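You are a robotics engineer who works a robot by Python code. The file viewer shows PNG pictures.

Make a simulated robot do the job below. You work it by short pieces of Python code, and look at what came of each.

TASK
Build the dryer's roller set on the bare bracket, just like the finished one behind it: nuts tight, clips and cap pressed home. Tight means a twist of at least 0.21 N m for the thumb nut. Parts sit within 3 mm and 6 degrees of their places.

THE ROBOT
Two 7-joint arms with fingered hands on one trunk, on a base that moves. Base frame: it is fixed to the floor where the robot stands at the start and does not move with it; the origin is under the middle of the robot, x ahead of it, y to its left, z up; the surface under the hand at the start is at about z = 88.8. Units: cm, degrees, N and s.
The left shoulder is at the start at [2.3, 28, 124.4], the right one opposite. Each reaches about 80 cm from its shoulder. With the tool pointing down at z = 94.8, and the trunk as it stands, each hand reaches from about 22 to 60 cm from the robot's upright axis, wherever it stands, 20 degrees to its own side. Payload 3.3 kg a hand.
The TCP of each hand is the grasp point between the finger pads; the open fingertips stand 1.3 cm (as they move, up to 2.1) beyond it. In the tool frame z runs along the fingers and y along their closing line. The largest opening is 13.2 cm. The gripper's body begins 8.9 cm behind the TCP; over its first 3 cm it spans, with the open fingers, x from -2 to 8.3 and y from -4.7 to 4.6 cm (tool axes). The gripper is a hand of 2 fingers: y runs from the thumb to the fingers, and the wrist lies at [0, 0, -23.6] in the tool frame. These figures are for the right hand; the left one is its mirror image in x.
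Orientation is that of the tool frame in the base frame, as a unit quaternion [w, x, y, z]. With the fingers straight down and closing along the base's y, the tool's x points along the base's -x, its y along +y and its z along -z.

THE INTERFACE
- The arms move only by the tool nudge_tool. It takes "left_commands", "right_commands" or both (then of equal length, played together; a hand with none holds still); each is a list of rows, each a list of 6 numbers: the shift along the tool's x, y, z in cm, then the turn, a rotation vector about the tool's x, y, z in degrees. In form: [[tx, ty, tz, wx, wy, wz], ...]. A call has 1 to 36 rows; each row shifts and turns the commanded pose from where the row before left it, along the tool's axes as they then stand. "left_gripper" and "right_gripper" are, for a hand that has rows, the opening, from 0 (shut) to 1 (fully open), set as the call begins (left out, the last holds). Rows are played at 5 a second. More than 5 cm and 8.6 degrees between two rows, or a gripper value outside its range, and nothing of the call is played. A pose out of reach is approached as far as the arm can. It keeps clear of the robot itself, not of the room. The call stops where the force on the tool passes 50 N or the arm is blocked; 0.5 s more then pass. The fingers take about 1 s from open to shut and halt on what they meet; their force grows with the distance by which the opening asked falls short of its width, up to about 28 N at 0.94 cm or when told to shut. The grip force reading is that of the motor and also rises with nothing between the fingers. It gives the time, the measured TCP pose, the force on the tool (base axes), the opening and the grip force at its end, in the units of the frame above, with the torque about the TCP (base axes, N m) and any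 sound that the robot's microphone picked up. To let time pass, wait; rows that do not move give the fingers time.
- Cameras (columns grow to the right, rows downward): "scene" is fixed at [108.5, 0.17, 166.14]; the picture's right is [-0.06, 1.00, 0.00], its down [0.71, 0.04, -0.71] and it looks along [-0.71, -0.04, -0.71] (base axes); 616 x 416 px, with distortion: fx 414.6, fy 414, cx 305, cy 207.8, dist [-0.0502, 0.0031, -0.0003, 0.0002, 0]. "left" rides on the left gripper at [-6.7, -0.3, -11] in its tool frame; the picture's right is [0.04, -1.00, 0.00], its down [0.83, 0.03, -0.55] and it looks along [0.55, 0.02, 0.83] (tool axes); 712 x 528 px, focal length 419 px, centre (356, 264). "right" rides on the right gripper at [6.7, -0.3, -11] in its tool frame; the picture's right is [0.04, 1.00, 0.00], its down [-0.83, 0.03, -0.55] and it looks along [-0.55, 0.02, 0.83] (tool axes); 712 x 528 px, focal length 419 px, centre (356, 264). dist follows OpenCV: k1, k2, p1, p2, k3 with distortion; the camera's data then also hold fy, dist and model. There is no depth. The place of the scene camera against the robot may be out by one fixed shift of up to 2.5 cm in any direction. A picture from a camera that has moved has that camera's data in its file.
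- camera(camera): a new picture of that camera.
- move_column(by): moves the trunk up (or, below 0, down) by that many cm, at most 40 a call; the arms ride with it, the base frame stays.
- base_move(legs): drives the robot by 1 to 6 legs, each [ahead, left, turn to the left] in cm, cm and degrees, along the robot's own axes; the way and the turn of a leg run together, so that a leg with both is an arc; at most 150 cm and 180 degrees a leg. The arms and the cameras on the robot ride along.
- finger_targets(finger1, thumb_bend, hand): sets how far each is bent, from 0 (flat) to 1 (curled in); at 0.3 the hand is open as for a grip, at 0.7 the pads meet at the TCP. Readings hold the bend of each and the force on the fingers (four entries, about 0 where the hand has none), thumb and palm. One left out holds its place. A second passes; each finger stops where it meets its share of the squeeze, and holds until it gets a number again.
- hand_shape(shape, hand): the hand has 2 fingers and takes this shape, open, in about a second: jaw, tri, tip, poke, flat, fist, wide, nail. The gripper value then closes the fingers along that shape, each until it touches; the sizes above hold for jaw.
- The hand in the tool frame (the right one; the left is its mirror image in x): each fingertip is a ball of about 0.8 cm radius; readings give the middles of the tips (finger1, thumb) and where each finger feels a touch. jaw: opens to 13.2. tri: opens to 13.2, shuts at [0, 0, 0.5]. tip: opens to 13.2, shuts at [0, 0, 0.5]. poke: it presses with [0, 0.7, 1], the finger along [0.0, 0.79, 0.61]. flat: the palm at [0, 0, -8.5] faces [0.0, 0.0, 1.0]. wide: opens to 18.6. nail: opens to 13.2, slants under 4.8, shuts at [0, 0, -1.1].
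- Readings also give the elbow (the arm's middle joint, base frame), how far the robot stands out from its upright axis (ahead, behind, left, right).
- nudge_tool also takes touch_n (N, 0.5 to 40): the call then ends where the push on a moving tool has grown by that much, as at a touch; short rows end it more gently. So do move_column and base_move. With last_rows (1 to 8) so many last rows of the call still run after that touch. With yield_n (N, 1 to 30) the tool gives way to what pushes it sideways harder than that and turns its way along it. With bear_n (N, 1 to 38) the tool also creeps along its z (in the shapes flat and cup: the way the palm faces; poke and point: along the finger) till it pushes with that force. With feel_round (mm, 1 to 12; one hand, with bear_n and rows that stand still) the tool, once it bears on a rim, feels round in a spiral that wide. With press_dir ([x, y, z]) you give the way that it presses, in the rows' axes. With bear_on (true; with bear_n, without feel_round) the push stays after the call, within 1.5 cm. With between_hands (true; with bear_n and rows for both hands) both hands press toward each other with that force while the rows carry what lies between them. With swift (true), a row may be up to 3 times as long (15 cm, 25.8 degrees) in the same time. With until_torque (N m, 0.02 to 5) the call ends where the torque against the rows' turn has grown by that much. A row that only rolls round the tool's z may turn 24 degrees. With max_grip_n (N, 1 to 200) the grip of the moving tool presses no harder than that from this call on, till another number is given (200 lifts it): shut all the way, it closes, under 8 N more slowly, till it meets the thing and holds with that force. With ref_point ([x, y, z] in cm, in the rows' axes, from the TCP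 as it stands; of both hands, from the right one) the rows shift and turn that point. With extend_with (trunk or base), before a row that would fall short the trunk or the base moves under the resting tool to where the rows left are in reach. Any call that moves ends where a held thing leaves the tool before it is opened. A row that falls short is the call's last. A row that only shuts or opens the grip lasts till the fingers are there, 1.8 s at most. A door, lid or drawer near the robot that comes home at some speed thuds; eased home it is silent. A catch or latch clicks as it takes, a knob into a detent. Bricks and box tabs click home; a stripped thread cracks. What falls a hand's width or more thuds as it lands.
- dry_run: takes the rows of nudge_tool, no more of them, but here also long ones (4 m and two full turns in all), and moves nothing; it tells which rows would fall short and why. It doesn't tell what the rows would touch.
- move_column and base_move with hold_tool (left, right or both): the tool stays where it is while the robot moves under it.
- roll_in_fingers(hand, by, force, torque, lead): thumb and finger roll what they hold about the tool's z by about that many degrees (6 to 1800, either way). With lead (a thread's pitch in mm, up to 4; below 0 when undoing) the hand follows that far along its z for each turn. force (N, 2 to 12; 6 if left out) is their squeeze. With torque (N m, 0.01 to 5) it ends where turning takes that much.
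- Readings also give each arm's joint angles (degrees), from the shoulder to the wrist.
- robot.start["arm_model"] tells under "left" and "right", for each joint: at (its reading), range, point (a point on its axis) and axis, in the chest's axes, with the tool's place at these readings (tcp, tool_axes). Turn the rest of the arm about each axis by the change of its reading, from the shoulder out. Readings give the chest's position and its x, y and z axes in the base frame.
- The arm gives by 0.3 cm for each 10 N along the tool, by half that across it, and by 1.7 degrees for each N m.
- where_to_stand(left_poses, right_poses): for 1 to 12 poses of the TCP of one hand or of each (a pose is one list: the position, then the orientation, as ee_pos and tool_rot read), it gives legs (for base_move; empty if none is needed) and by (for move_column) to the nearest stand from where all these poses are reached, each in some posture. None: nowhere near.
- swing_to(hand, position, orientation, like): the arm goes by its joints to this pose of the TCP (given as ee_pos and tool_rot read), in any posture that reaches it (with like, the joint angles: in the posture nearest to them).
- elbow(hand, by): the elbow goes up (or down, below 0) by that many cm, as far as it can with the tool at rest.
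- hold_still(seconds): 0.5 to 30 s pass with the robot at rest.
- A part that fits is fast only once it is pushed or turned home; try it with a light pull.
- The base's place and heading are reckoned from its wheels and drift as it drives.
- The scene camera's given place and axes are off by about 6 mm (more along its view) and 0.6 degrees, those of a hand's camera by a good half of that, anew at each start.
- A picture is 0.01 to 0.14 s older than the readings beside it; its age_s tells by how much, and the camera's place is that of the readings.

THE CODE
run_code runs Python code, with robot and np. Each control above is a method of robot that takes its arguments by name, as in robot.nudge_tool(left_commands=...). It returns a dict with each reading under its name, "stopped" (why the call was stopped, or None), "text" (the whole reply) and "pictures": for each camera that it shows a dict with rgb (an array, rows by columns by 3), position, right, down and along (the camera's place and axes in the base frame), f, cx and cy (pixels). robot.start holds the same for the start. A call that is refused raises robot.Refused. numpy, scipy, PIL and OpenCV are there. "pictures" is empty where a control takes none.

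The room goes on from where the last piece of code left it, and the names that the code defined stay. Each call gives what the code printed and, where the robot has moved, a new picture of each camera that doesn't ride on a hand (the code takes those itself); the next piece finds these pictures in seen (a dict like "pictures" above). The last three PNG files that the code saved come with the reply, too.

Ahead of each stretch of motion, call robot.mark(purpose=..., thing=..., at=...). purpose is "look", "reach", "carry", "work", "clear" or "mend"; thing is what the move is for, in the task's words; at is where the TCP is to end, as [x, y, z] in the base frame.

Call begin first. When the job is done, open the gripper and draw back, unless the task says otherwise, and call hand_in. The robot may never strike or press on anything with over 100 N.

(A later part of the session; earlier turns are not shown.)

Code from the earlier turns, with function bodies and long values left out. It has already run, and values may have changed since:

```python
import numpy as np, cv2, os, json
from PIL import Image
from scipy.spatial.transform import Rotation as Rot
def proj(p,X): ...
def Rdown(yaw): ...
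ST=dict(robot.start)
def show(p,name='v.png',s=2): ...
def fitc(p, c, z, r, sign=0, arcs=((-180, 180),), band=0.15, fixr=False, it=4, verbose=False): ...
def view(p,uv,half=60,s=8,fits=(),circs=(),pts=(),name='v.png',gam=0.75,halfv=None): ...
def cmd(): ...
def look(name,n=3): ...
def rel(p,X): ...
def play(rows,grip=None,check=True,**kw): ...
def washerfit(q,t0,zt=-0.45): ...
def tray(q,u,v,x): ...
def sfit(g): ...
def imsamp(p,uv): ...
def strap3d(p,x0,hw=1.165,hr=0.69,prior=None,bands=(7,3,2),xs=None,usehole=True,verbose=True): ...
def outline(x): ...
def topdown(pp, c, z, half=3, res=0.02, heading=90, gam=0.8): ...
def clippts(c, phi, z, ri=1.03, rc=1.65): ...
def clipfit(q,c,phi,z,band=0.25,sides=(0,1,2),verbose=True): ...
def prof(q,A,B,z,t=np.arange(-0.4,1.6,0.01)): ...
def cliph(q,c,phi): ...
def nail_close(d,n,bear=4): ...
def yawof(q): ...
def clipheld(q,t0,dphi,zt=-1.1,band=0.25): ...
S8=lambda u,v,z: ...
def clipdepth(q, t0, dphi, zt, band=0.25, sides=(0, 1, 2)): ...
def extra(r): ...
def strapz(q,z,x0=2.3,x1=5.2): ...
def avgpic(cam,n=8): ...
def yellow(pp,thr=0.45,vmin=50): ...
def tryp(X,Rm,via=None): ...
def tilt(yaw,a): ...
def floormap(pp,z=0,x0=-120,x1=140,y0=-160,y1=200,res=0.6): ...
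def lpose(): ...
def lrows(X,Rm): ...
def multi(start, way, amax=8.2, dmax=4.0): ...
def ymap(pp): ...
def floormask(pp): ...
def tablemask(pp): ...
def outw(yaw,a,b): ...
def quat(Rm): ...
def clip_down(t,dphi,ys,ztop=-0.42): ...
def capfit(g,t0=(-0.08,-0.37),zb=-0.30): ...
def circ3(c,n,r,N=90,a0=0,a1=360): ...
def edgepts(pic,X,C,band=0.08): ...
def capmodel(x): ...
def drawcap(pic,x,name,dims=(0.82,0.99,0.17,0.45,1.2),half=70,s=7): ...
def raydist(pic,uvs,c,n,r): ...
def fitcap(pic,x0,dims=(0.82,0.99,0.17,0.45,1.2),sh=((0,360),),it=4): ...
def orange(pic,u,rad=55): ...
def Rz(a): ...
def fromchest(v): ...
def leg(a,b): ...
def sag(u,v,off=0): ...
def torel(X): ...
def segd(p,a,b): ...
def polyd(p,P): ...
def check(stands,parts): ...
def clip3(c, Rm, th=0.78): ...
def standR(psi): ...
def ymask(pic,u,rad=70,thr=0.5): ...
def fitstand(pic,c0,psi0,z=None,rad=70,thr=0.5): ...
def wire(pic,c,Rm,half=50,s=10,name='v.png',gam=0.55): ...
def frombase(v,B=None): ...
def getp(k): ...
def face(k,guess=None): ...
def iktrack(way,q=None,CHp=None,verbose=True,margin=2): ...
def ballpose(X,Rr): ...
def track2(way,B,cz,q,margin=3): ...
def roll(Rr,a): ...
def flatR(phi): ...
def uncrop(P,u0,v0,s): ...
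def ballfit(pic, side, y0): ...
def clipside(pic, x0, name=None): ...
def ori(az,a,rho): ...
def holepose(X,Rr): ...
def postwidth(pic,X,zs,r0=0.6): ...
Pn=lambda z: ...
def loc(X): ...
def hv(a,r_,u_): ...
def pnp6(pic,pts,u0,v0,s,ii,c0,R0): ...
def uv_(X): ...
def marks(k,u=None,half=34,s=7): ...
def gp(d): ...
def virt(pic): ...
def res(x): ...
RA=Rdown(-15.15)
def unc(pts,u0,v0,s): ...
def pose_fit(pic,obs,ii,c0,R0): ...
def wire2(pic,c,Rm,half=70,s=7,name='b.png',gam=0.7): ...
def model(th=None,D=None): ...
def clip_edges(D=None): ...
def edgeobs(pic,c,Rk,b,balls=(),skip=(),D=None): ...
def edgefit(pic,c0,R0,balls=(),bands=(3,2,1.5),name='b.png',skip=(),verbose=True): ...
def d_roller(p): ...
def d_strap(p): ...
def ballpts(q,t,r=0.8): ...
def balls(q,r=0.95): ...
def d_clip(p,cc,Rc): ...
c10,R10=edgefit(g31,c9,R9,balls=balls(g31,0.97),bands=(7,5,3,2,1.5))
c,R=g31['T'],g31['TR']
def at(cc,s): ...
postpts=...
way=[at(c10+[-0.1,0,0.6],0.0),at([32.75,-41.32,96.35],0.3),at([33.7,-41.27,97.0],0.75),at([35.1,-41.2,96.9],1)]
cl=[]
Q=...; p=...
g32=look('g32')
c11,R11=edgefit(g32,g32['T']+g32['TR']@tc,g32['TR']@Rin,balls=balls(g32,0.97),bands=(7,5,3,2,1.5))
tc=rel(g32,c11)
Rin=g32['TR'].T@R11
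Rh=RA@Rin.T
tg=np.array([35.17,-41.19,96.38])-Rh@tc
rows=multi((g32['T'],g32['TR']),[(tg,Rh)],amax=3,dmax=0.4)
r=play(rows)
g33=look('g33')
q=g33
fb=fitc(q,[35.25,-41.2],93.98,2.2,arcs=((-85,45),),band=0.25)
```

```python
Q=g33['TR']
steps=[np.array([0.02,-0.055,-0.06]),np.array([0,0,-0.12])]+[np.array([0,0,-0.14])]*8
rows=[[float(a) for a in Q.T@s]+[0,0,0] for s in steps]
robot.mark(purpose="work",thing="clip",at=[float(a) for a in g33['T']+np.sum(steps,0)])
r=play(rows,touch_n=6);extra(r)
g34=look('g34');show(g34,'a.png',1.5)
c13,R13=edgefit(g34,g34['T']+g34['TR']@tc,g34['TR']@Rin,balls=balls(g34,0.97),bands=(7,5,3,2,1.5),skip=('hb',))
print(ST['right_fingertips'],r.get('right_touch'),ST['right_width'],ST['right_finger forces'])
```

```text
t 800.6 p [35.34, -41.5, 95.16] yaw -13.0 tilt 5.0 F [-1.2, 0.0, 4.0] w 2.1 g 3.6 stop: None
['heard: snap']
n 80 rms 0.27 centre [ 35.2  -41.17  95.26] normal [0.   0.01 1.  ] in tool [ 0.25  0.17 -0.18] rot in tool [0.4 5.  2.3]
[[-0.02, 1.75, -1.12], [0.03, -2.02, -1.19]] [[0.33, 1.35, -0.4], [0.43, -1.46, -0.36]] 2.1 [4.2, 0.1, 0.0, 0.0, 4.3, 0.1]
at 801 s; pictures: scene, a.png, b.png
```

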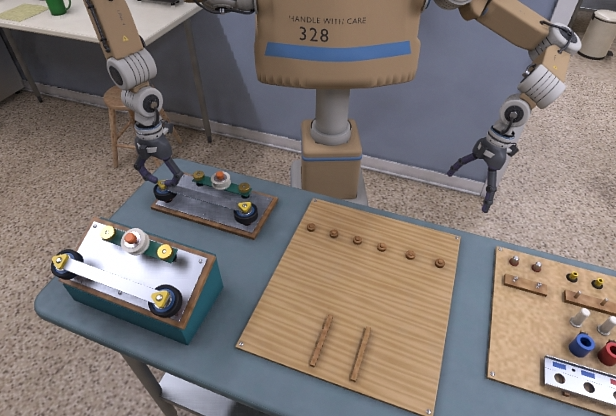

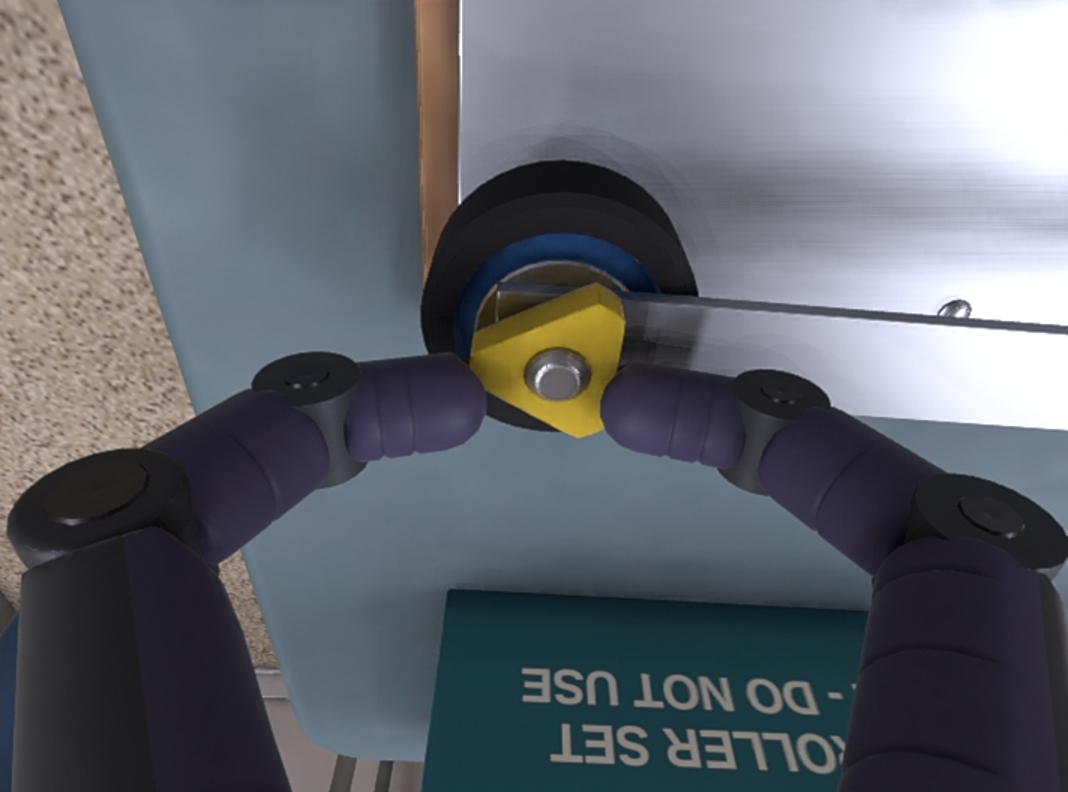

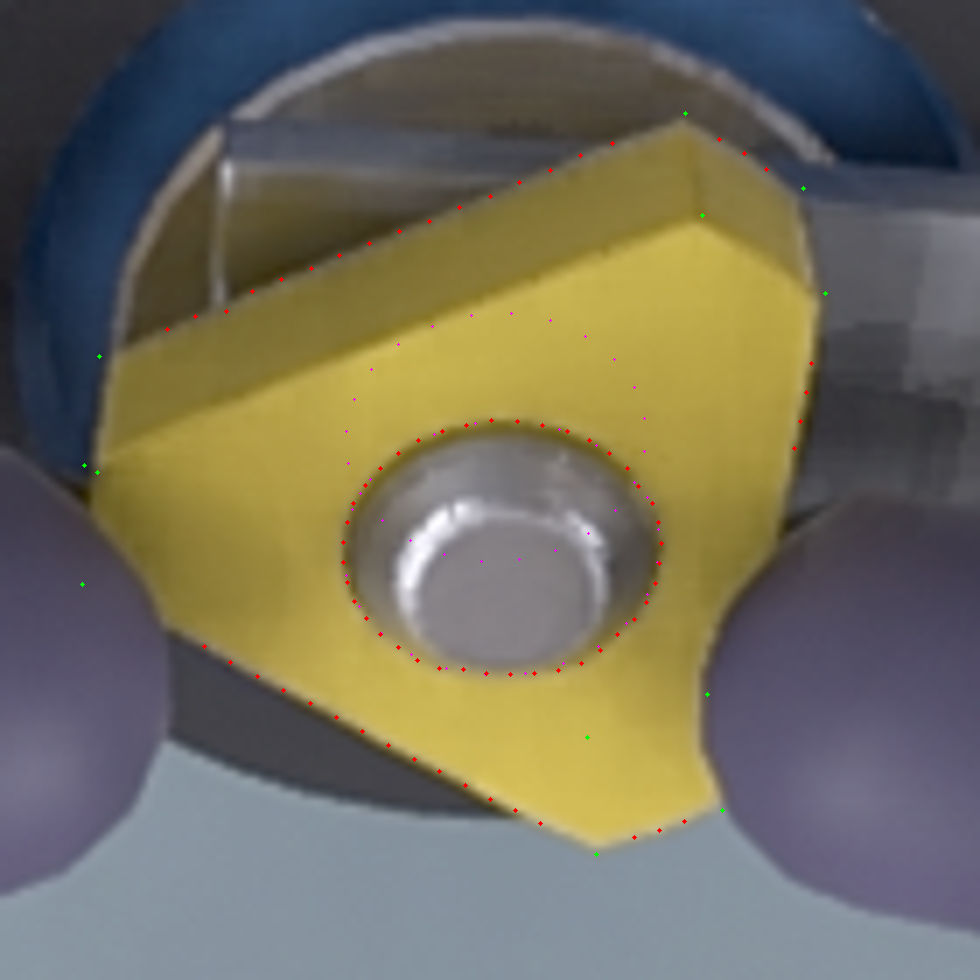

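```python
c,R=cmd()
end=np.array([24.0,-31.0,110.0]);Re=Rdown(-15.15)
robot.mark(purpose="clear",thing="clip",at=[float(a) for a in end])
up=lambda d:[float(a) for a in R.T@np.array([0,0,d])]+[0,0,0]
r=play([up(0.08),up(0.05),up(0.5),up(1.2),up(1.8)],grip=3.4/13.2);extra(r)
g35=look('g35')
c,R=cmd()
rows=multi((c,R),[(c+[-2,1.5,5],Re),(end,Re)],dmax=3.5)
r=play(rows,grip=1.0,max_grip_n=200);extra(r)
g36=look('g36');show(g36,'a.png',1.6)
c14,R14=edgefit(g35,c13,R13,bands=(7,5,3,2,1.5),skip=('hb',))
print(np.degrees(np.arctan2(-R14[1,1],-R14[0,1]))%360)
```

```text
t 803.7 p [35.42, -41.65, 98.57] yaw -13.0 tilt 5.0 F [-0.3, -0.3, -0.4] w 3.26 g 0.1 stop: None
[]
Traceback (most recent call last):
  File "code341", line 9, in <module>
    r=play(rows,grip=1.0,max_grip_n=200);extra(r)
  File "code32", line 17, in play
    if not t.startswith('every'): raise RuntimeError(t)
                                  ^^^^^^^^^^^^^^^^^^^^^
RuntimeError: right hand would fall short: row 6, 7, 8 (row 6: joint 4 at its end (1 is at the shoulder); short by 1.8 cm and 0.0 degrees; the last pose is in reach with the trunk moved by -15.0 cm; with extend_with the robot looks for a place from which the rows are in reach)
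right fingertips at the last pose, as now bent (base frame): [[24.7, -28.6, 111.1], [23.4, -33.5, 111.1]]
at 804 s; pictures: scene
```

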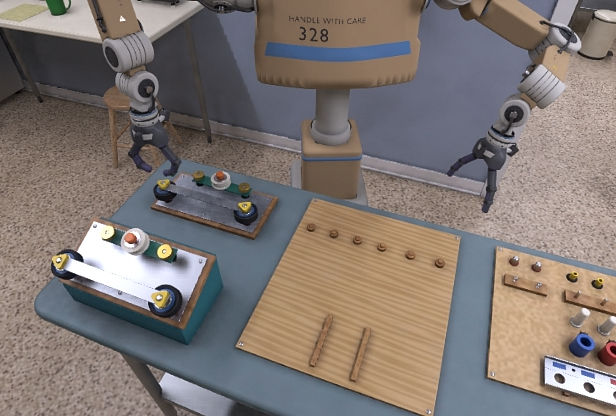

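```python
c14,R14=edgefit(g35,c13,R13,bands=(7,5,3,2,1.5),skip=('hb',))
print(np.degrees(np.arctan2(-R14[1,1],-R14[0,1]))%360)
show(g35,'a.png',1.5)
c,R=cmd()
for end in ([28,-36,108],[29,-34,108],[27,-38,107],[31,-33,109],[26,-36,106]):
    end=np.array(end,float);rows=multi((c,R),[(c+[-1.5,0.8,4],Re),(end,Re)],dmax=3.5)
    print(end,robot.dry_run(right_commands=rows)['text'][:120].replace('\n',' '))
```

```text
n 97 rms 0.27 centre [ 35.1  -41.19  95.32] normal [-0.    0.01  1.  ] in tool [0.53 0.28 3.27] rot in tool [0.5 4.5 2.1]
254.89954723874894
[ 28. -36. 108.] every row is in reach right fingertips at the last pose, as now bent (base frame): [[28.7, -33.6, 109.1], [27.4, -38.5, 
[ 29. -34. 108.] every row is in reach right fingertips at the last pose, as now bent (base frame): [[29.7, -31.6, 109.1], [28.3, -36.5, 
[ 27. -38. 107.] every row is in reach right fingertips at the last pose, as now bent (base frame): [[27.7, -35.6, 108.1], [26.4, -40.5, 
[ 31. -33. 109.] every row is in reach right fingertips at the last pose, as now bent (base frame): [[31.7, -30.6, 110.1], [30.4, -35.5, 
[ 26. -36. 106.] right hand would fall short: row 7 (row 7: joint 2, 4 at its end (1 is at the shoulder); short by 1.4 cm and 0.0 degrees
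at 804 s; pictures: scene, b.png, a.png
```

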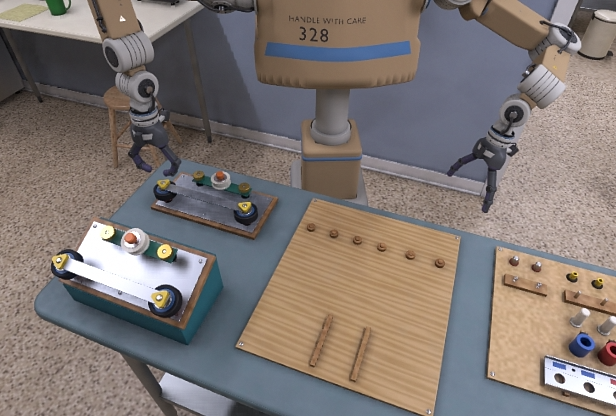

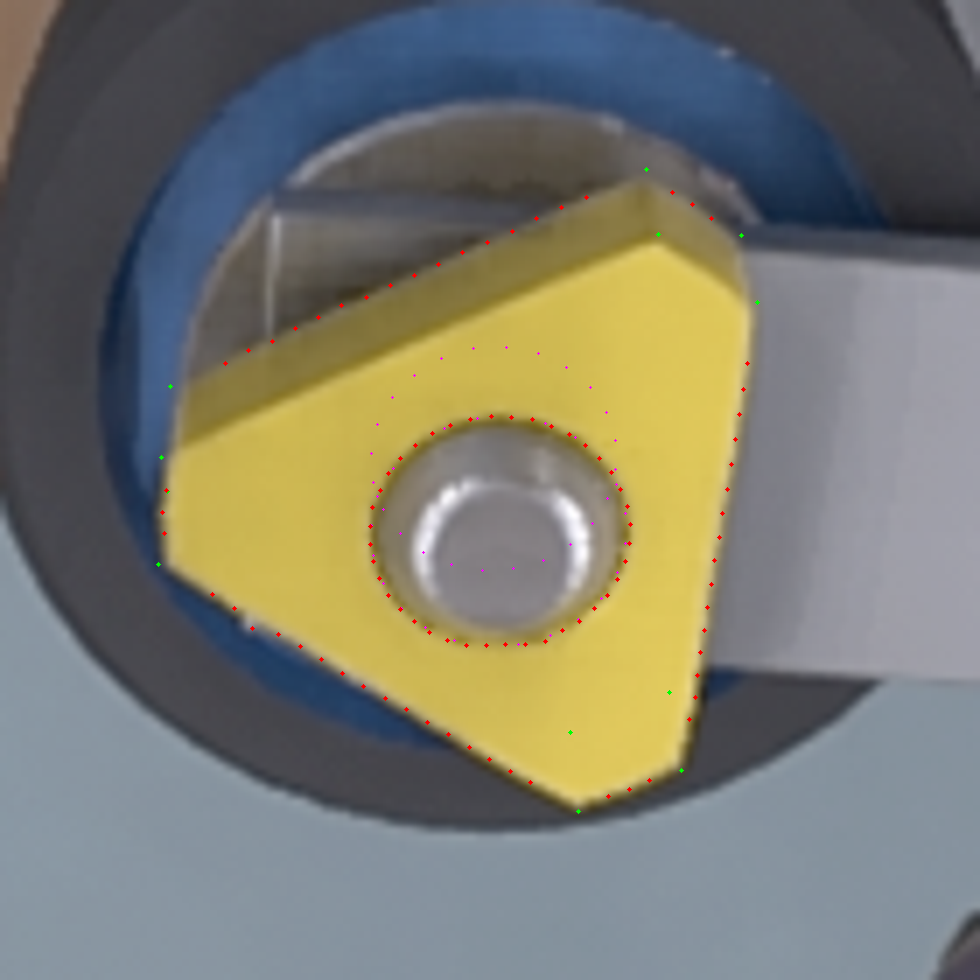

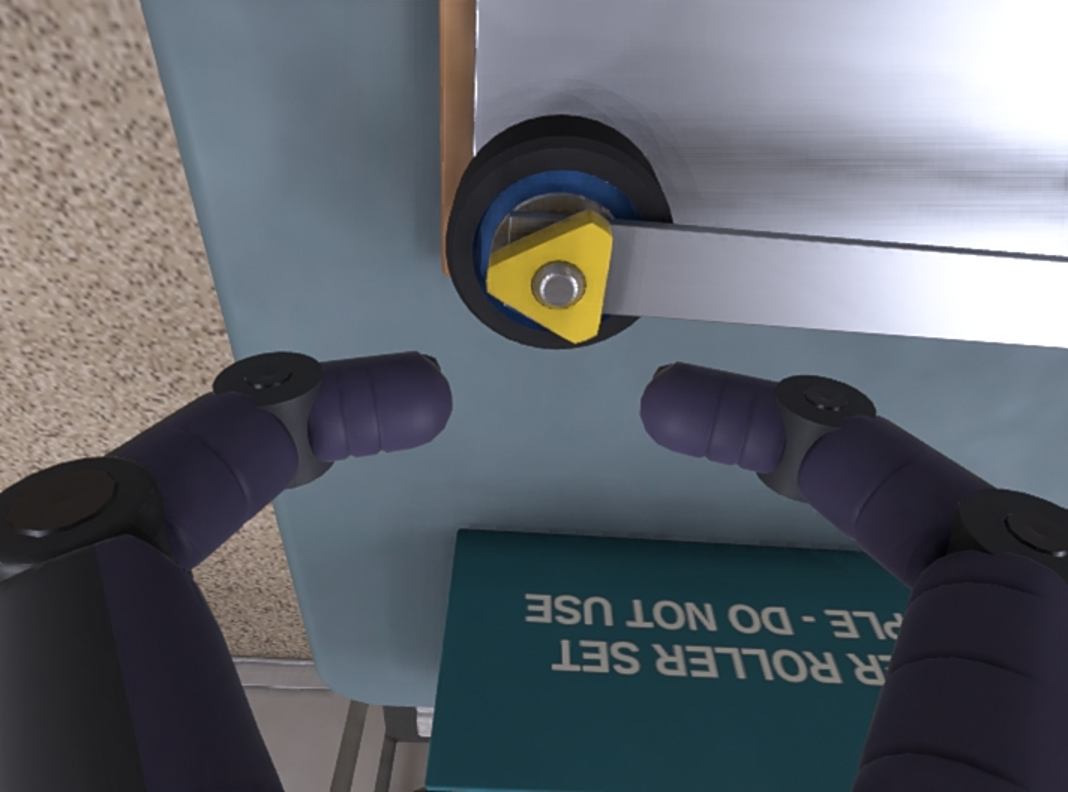

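```python
c,R=cmd()
end=np.array([31.0,-33.0,109.0])
robot.mark(purpose="clear",thing="clip",at=[float(a) for a in end])
rows=multi((c,R),[(c+[-0.8,1.0,4.5],Re),(end,Re)],dmax=3.5)
r=play(rows,grip=1.0,max_grip_n=200);extra(r)
g36=look('g36');show(g36,'a.png',1.7)
S=np.mean([robot.camera(camera='scene')['pictures']['scene']['rgb'].astype(float) for _ in range(4)],0).astype(np.uint8)
Image.fromarray(S).crop((30,150,300,350)).resize((1350,1000),Image.LANCZOS).save('b.png')
Image.fromarray(S).resize((1232,832),Image.LANCZOS).save('c.png')
```

```text
t 805.6 p [30.96, -32.87, 108.96] yaw -15.2 tilt 0.3 F [-0.3, -0.4, 0.0] w 13.22 g 0.0 stop: None
[]
at 806 s; pictures: scene, a.png, b.png, c.png
```

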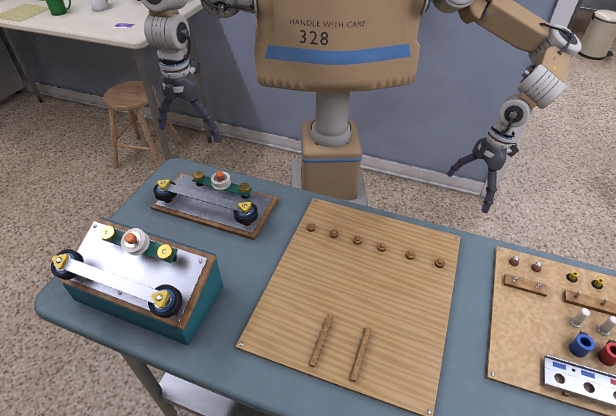

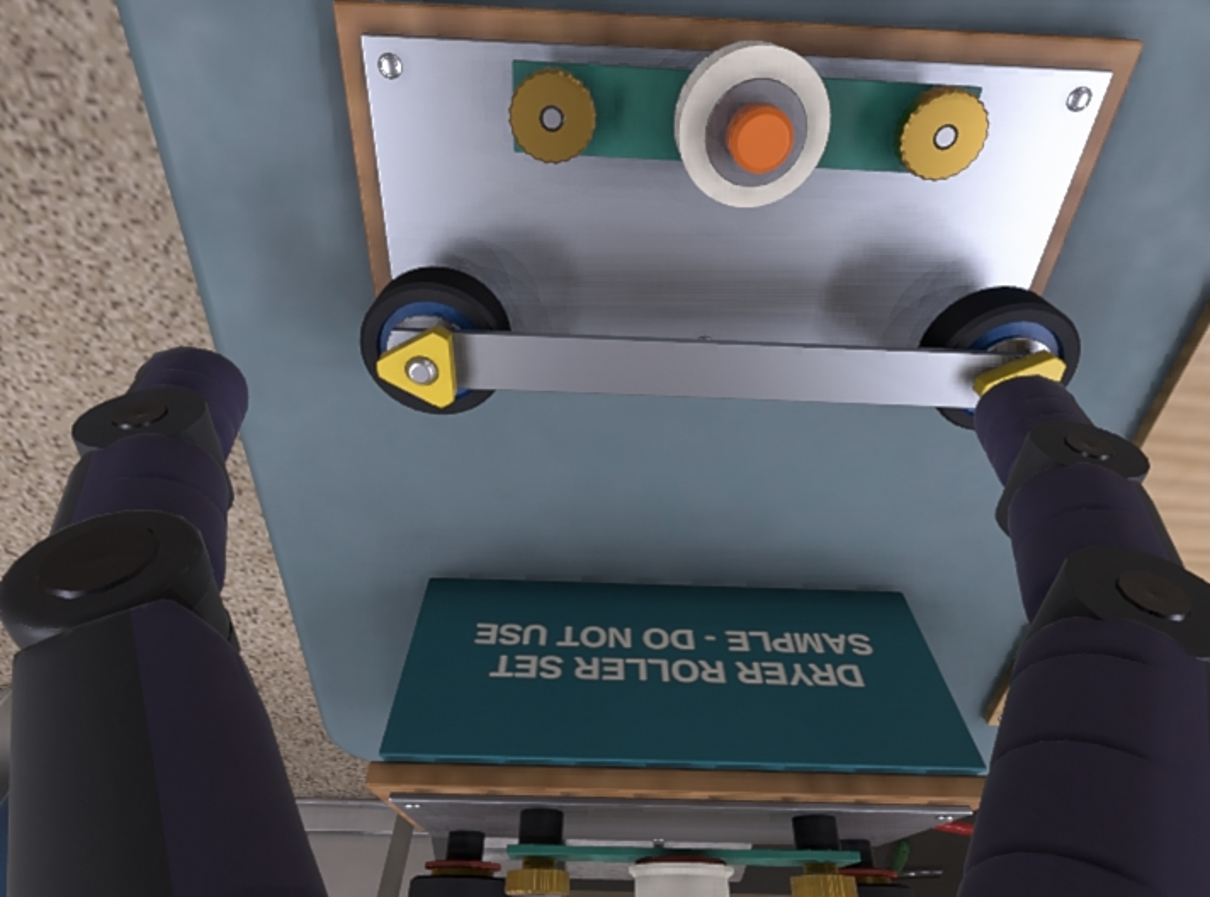

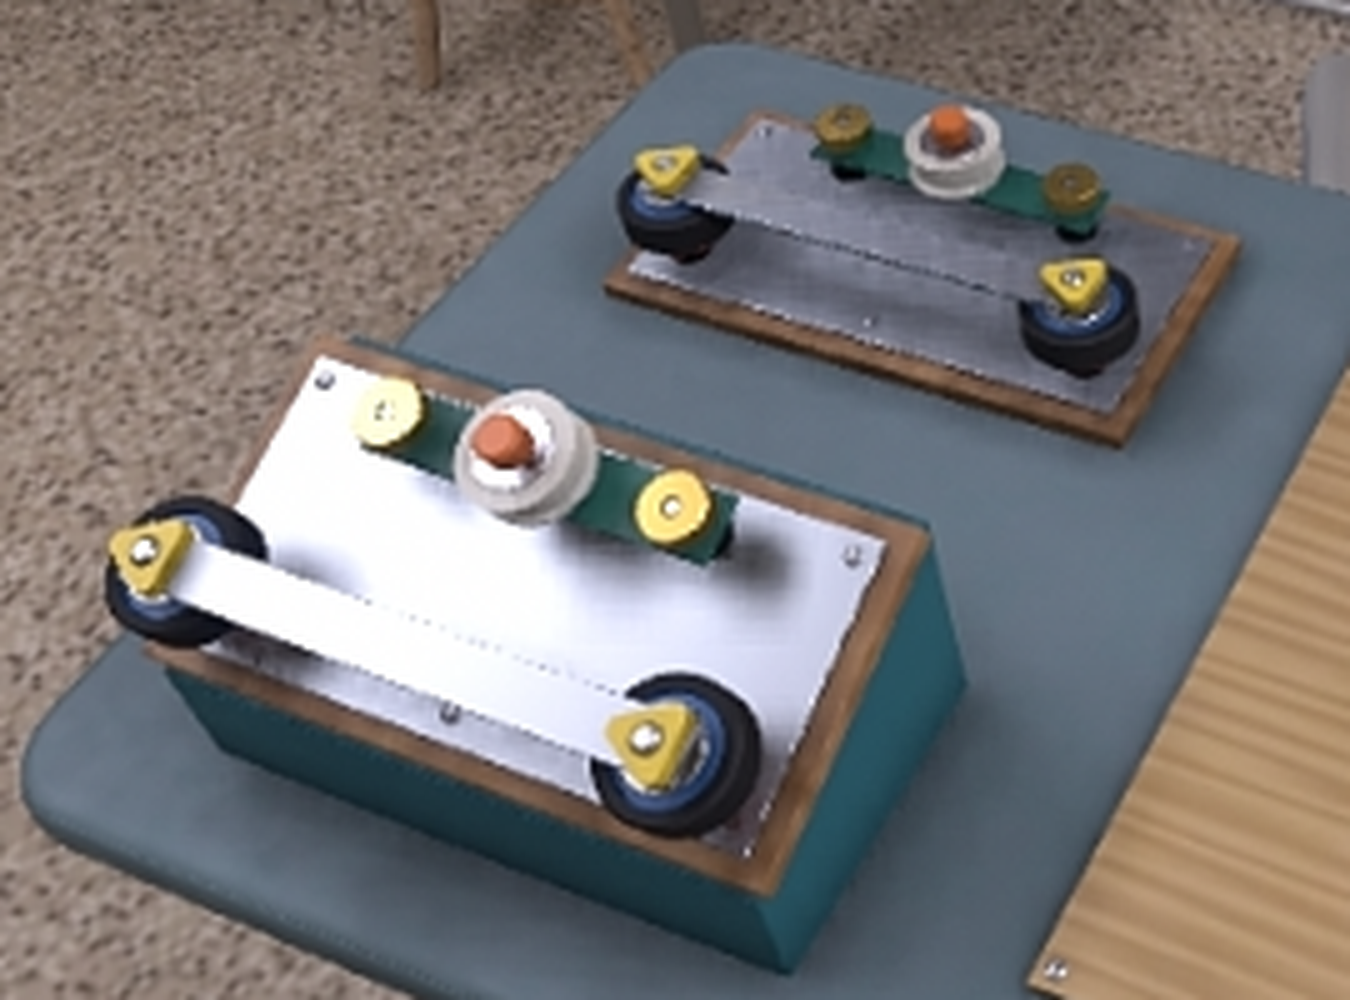

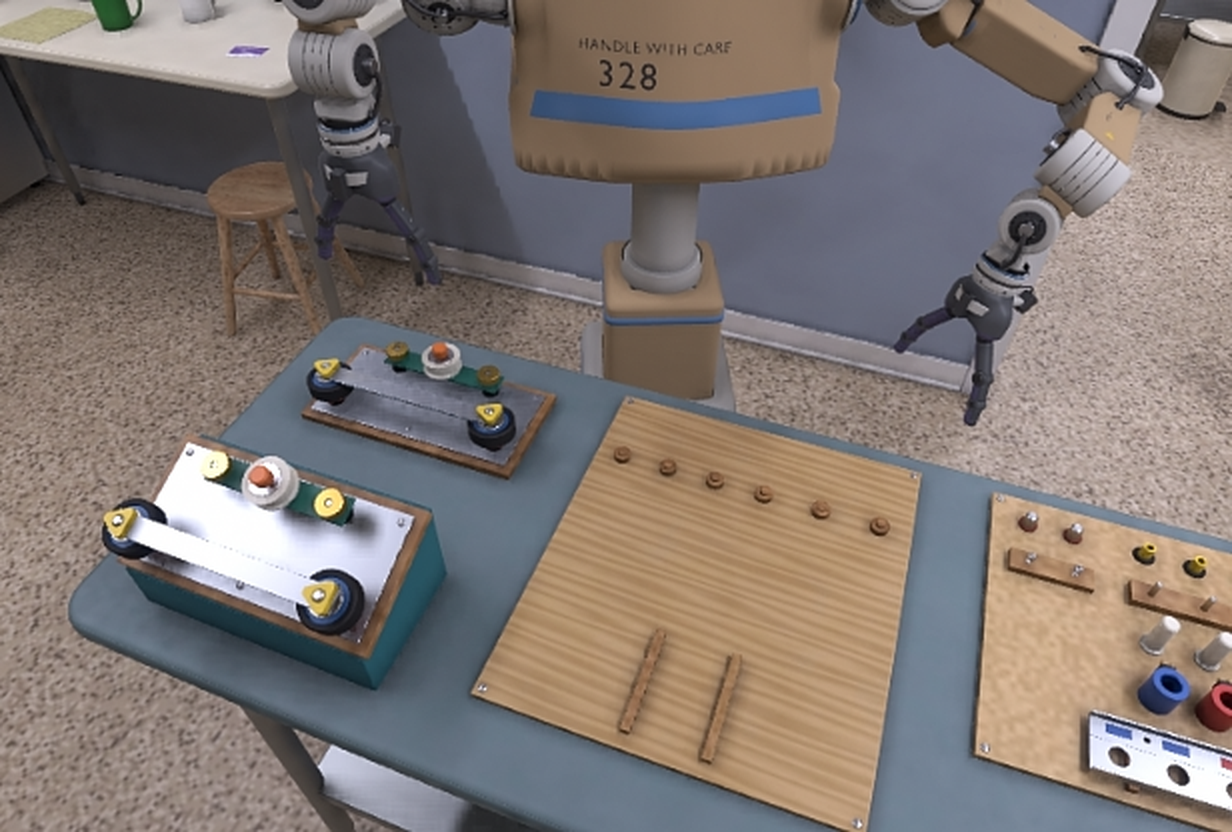

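```python
S0=robot.start['pictures']['scene']['rgb']
d=np.abs(cv2.GaussianBlur(S0.astype(np.float32),(0,0),1)-cv2.GaussianBlur(S.astype(np.float32),(0,0),1)).max(2)
D=np.clip(d*4,0,255).astype(np.uint8)
Image.fromarray(np.vstack([np.hstack([S0,S]),np.hstack([np.dstack([D]*3),np.zeros_like(S)])])).save('a.png')
```

```text
at 806 s; pictures: a.png
```

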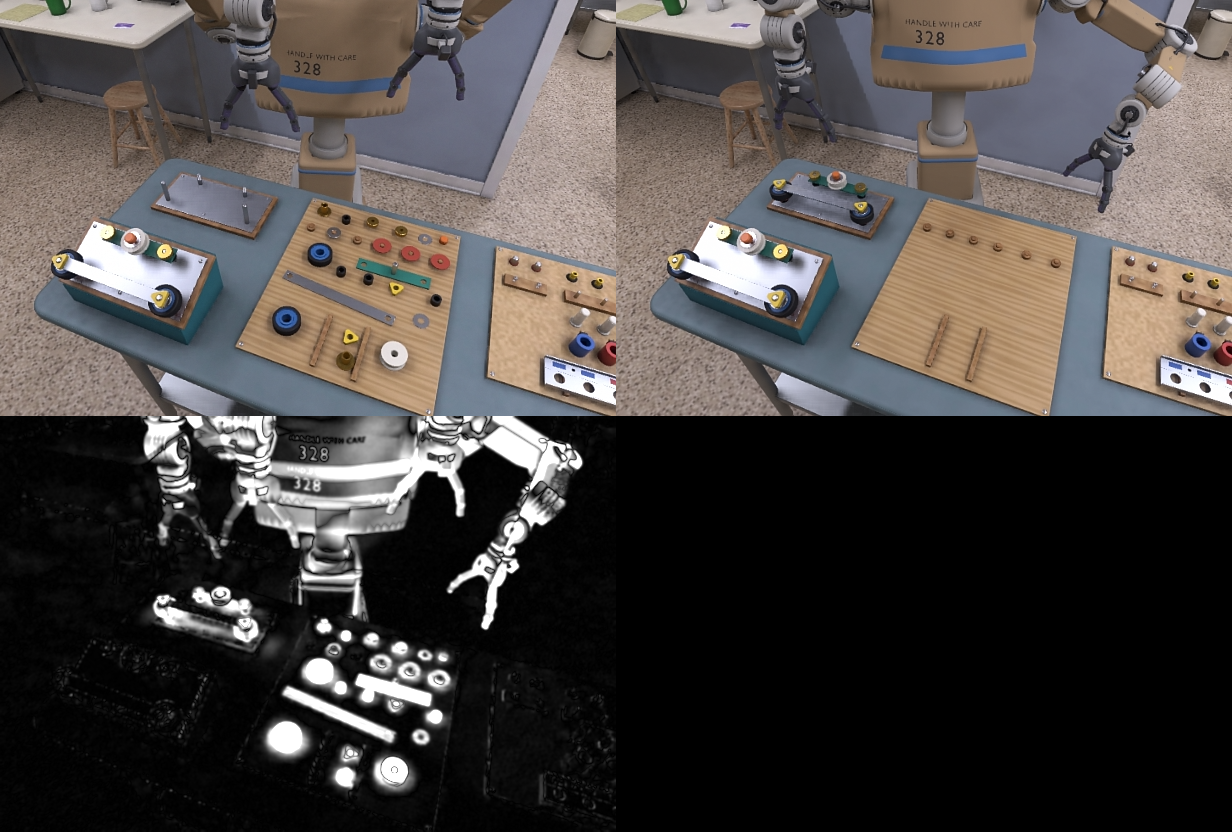

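Request:
hand_in()

```text
Handed in.
```

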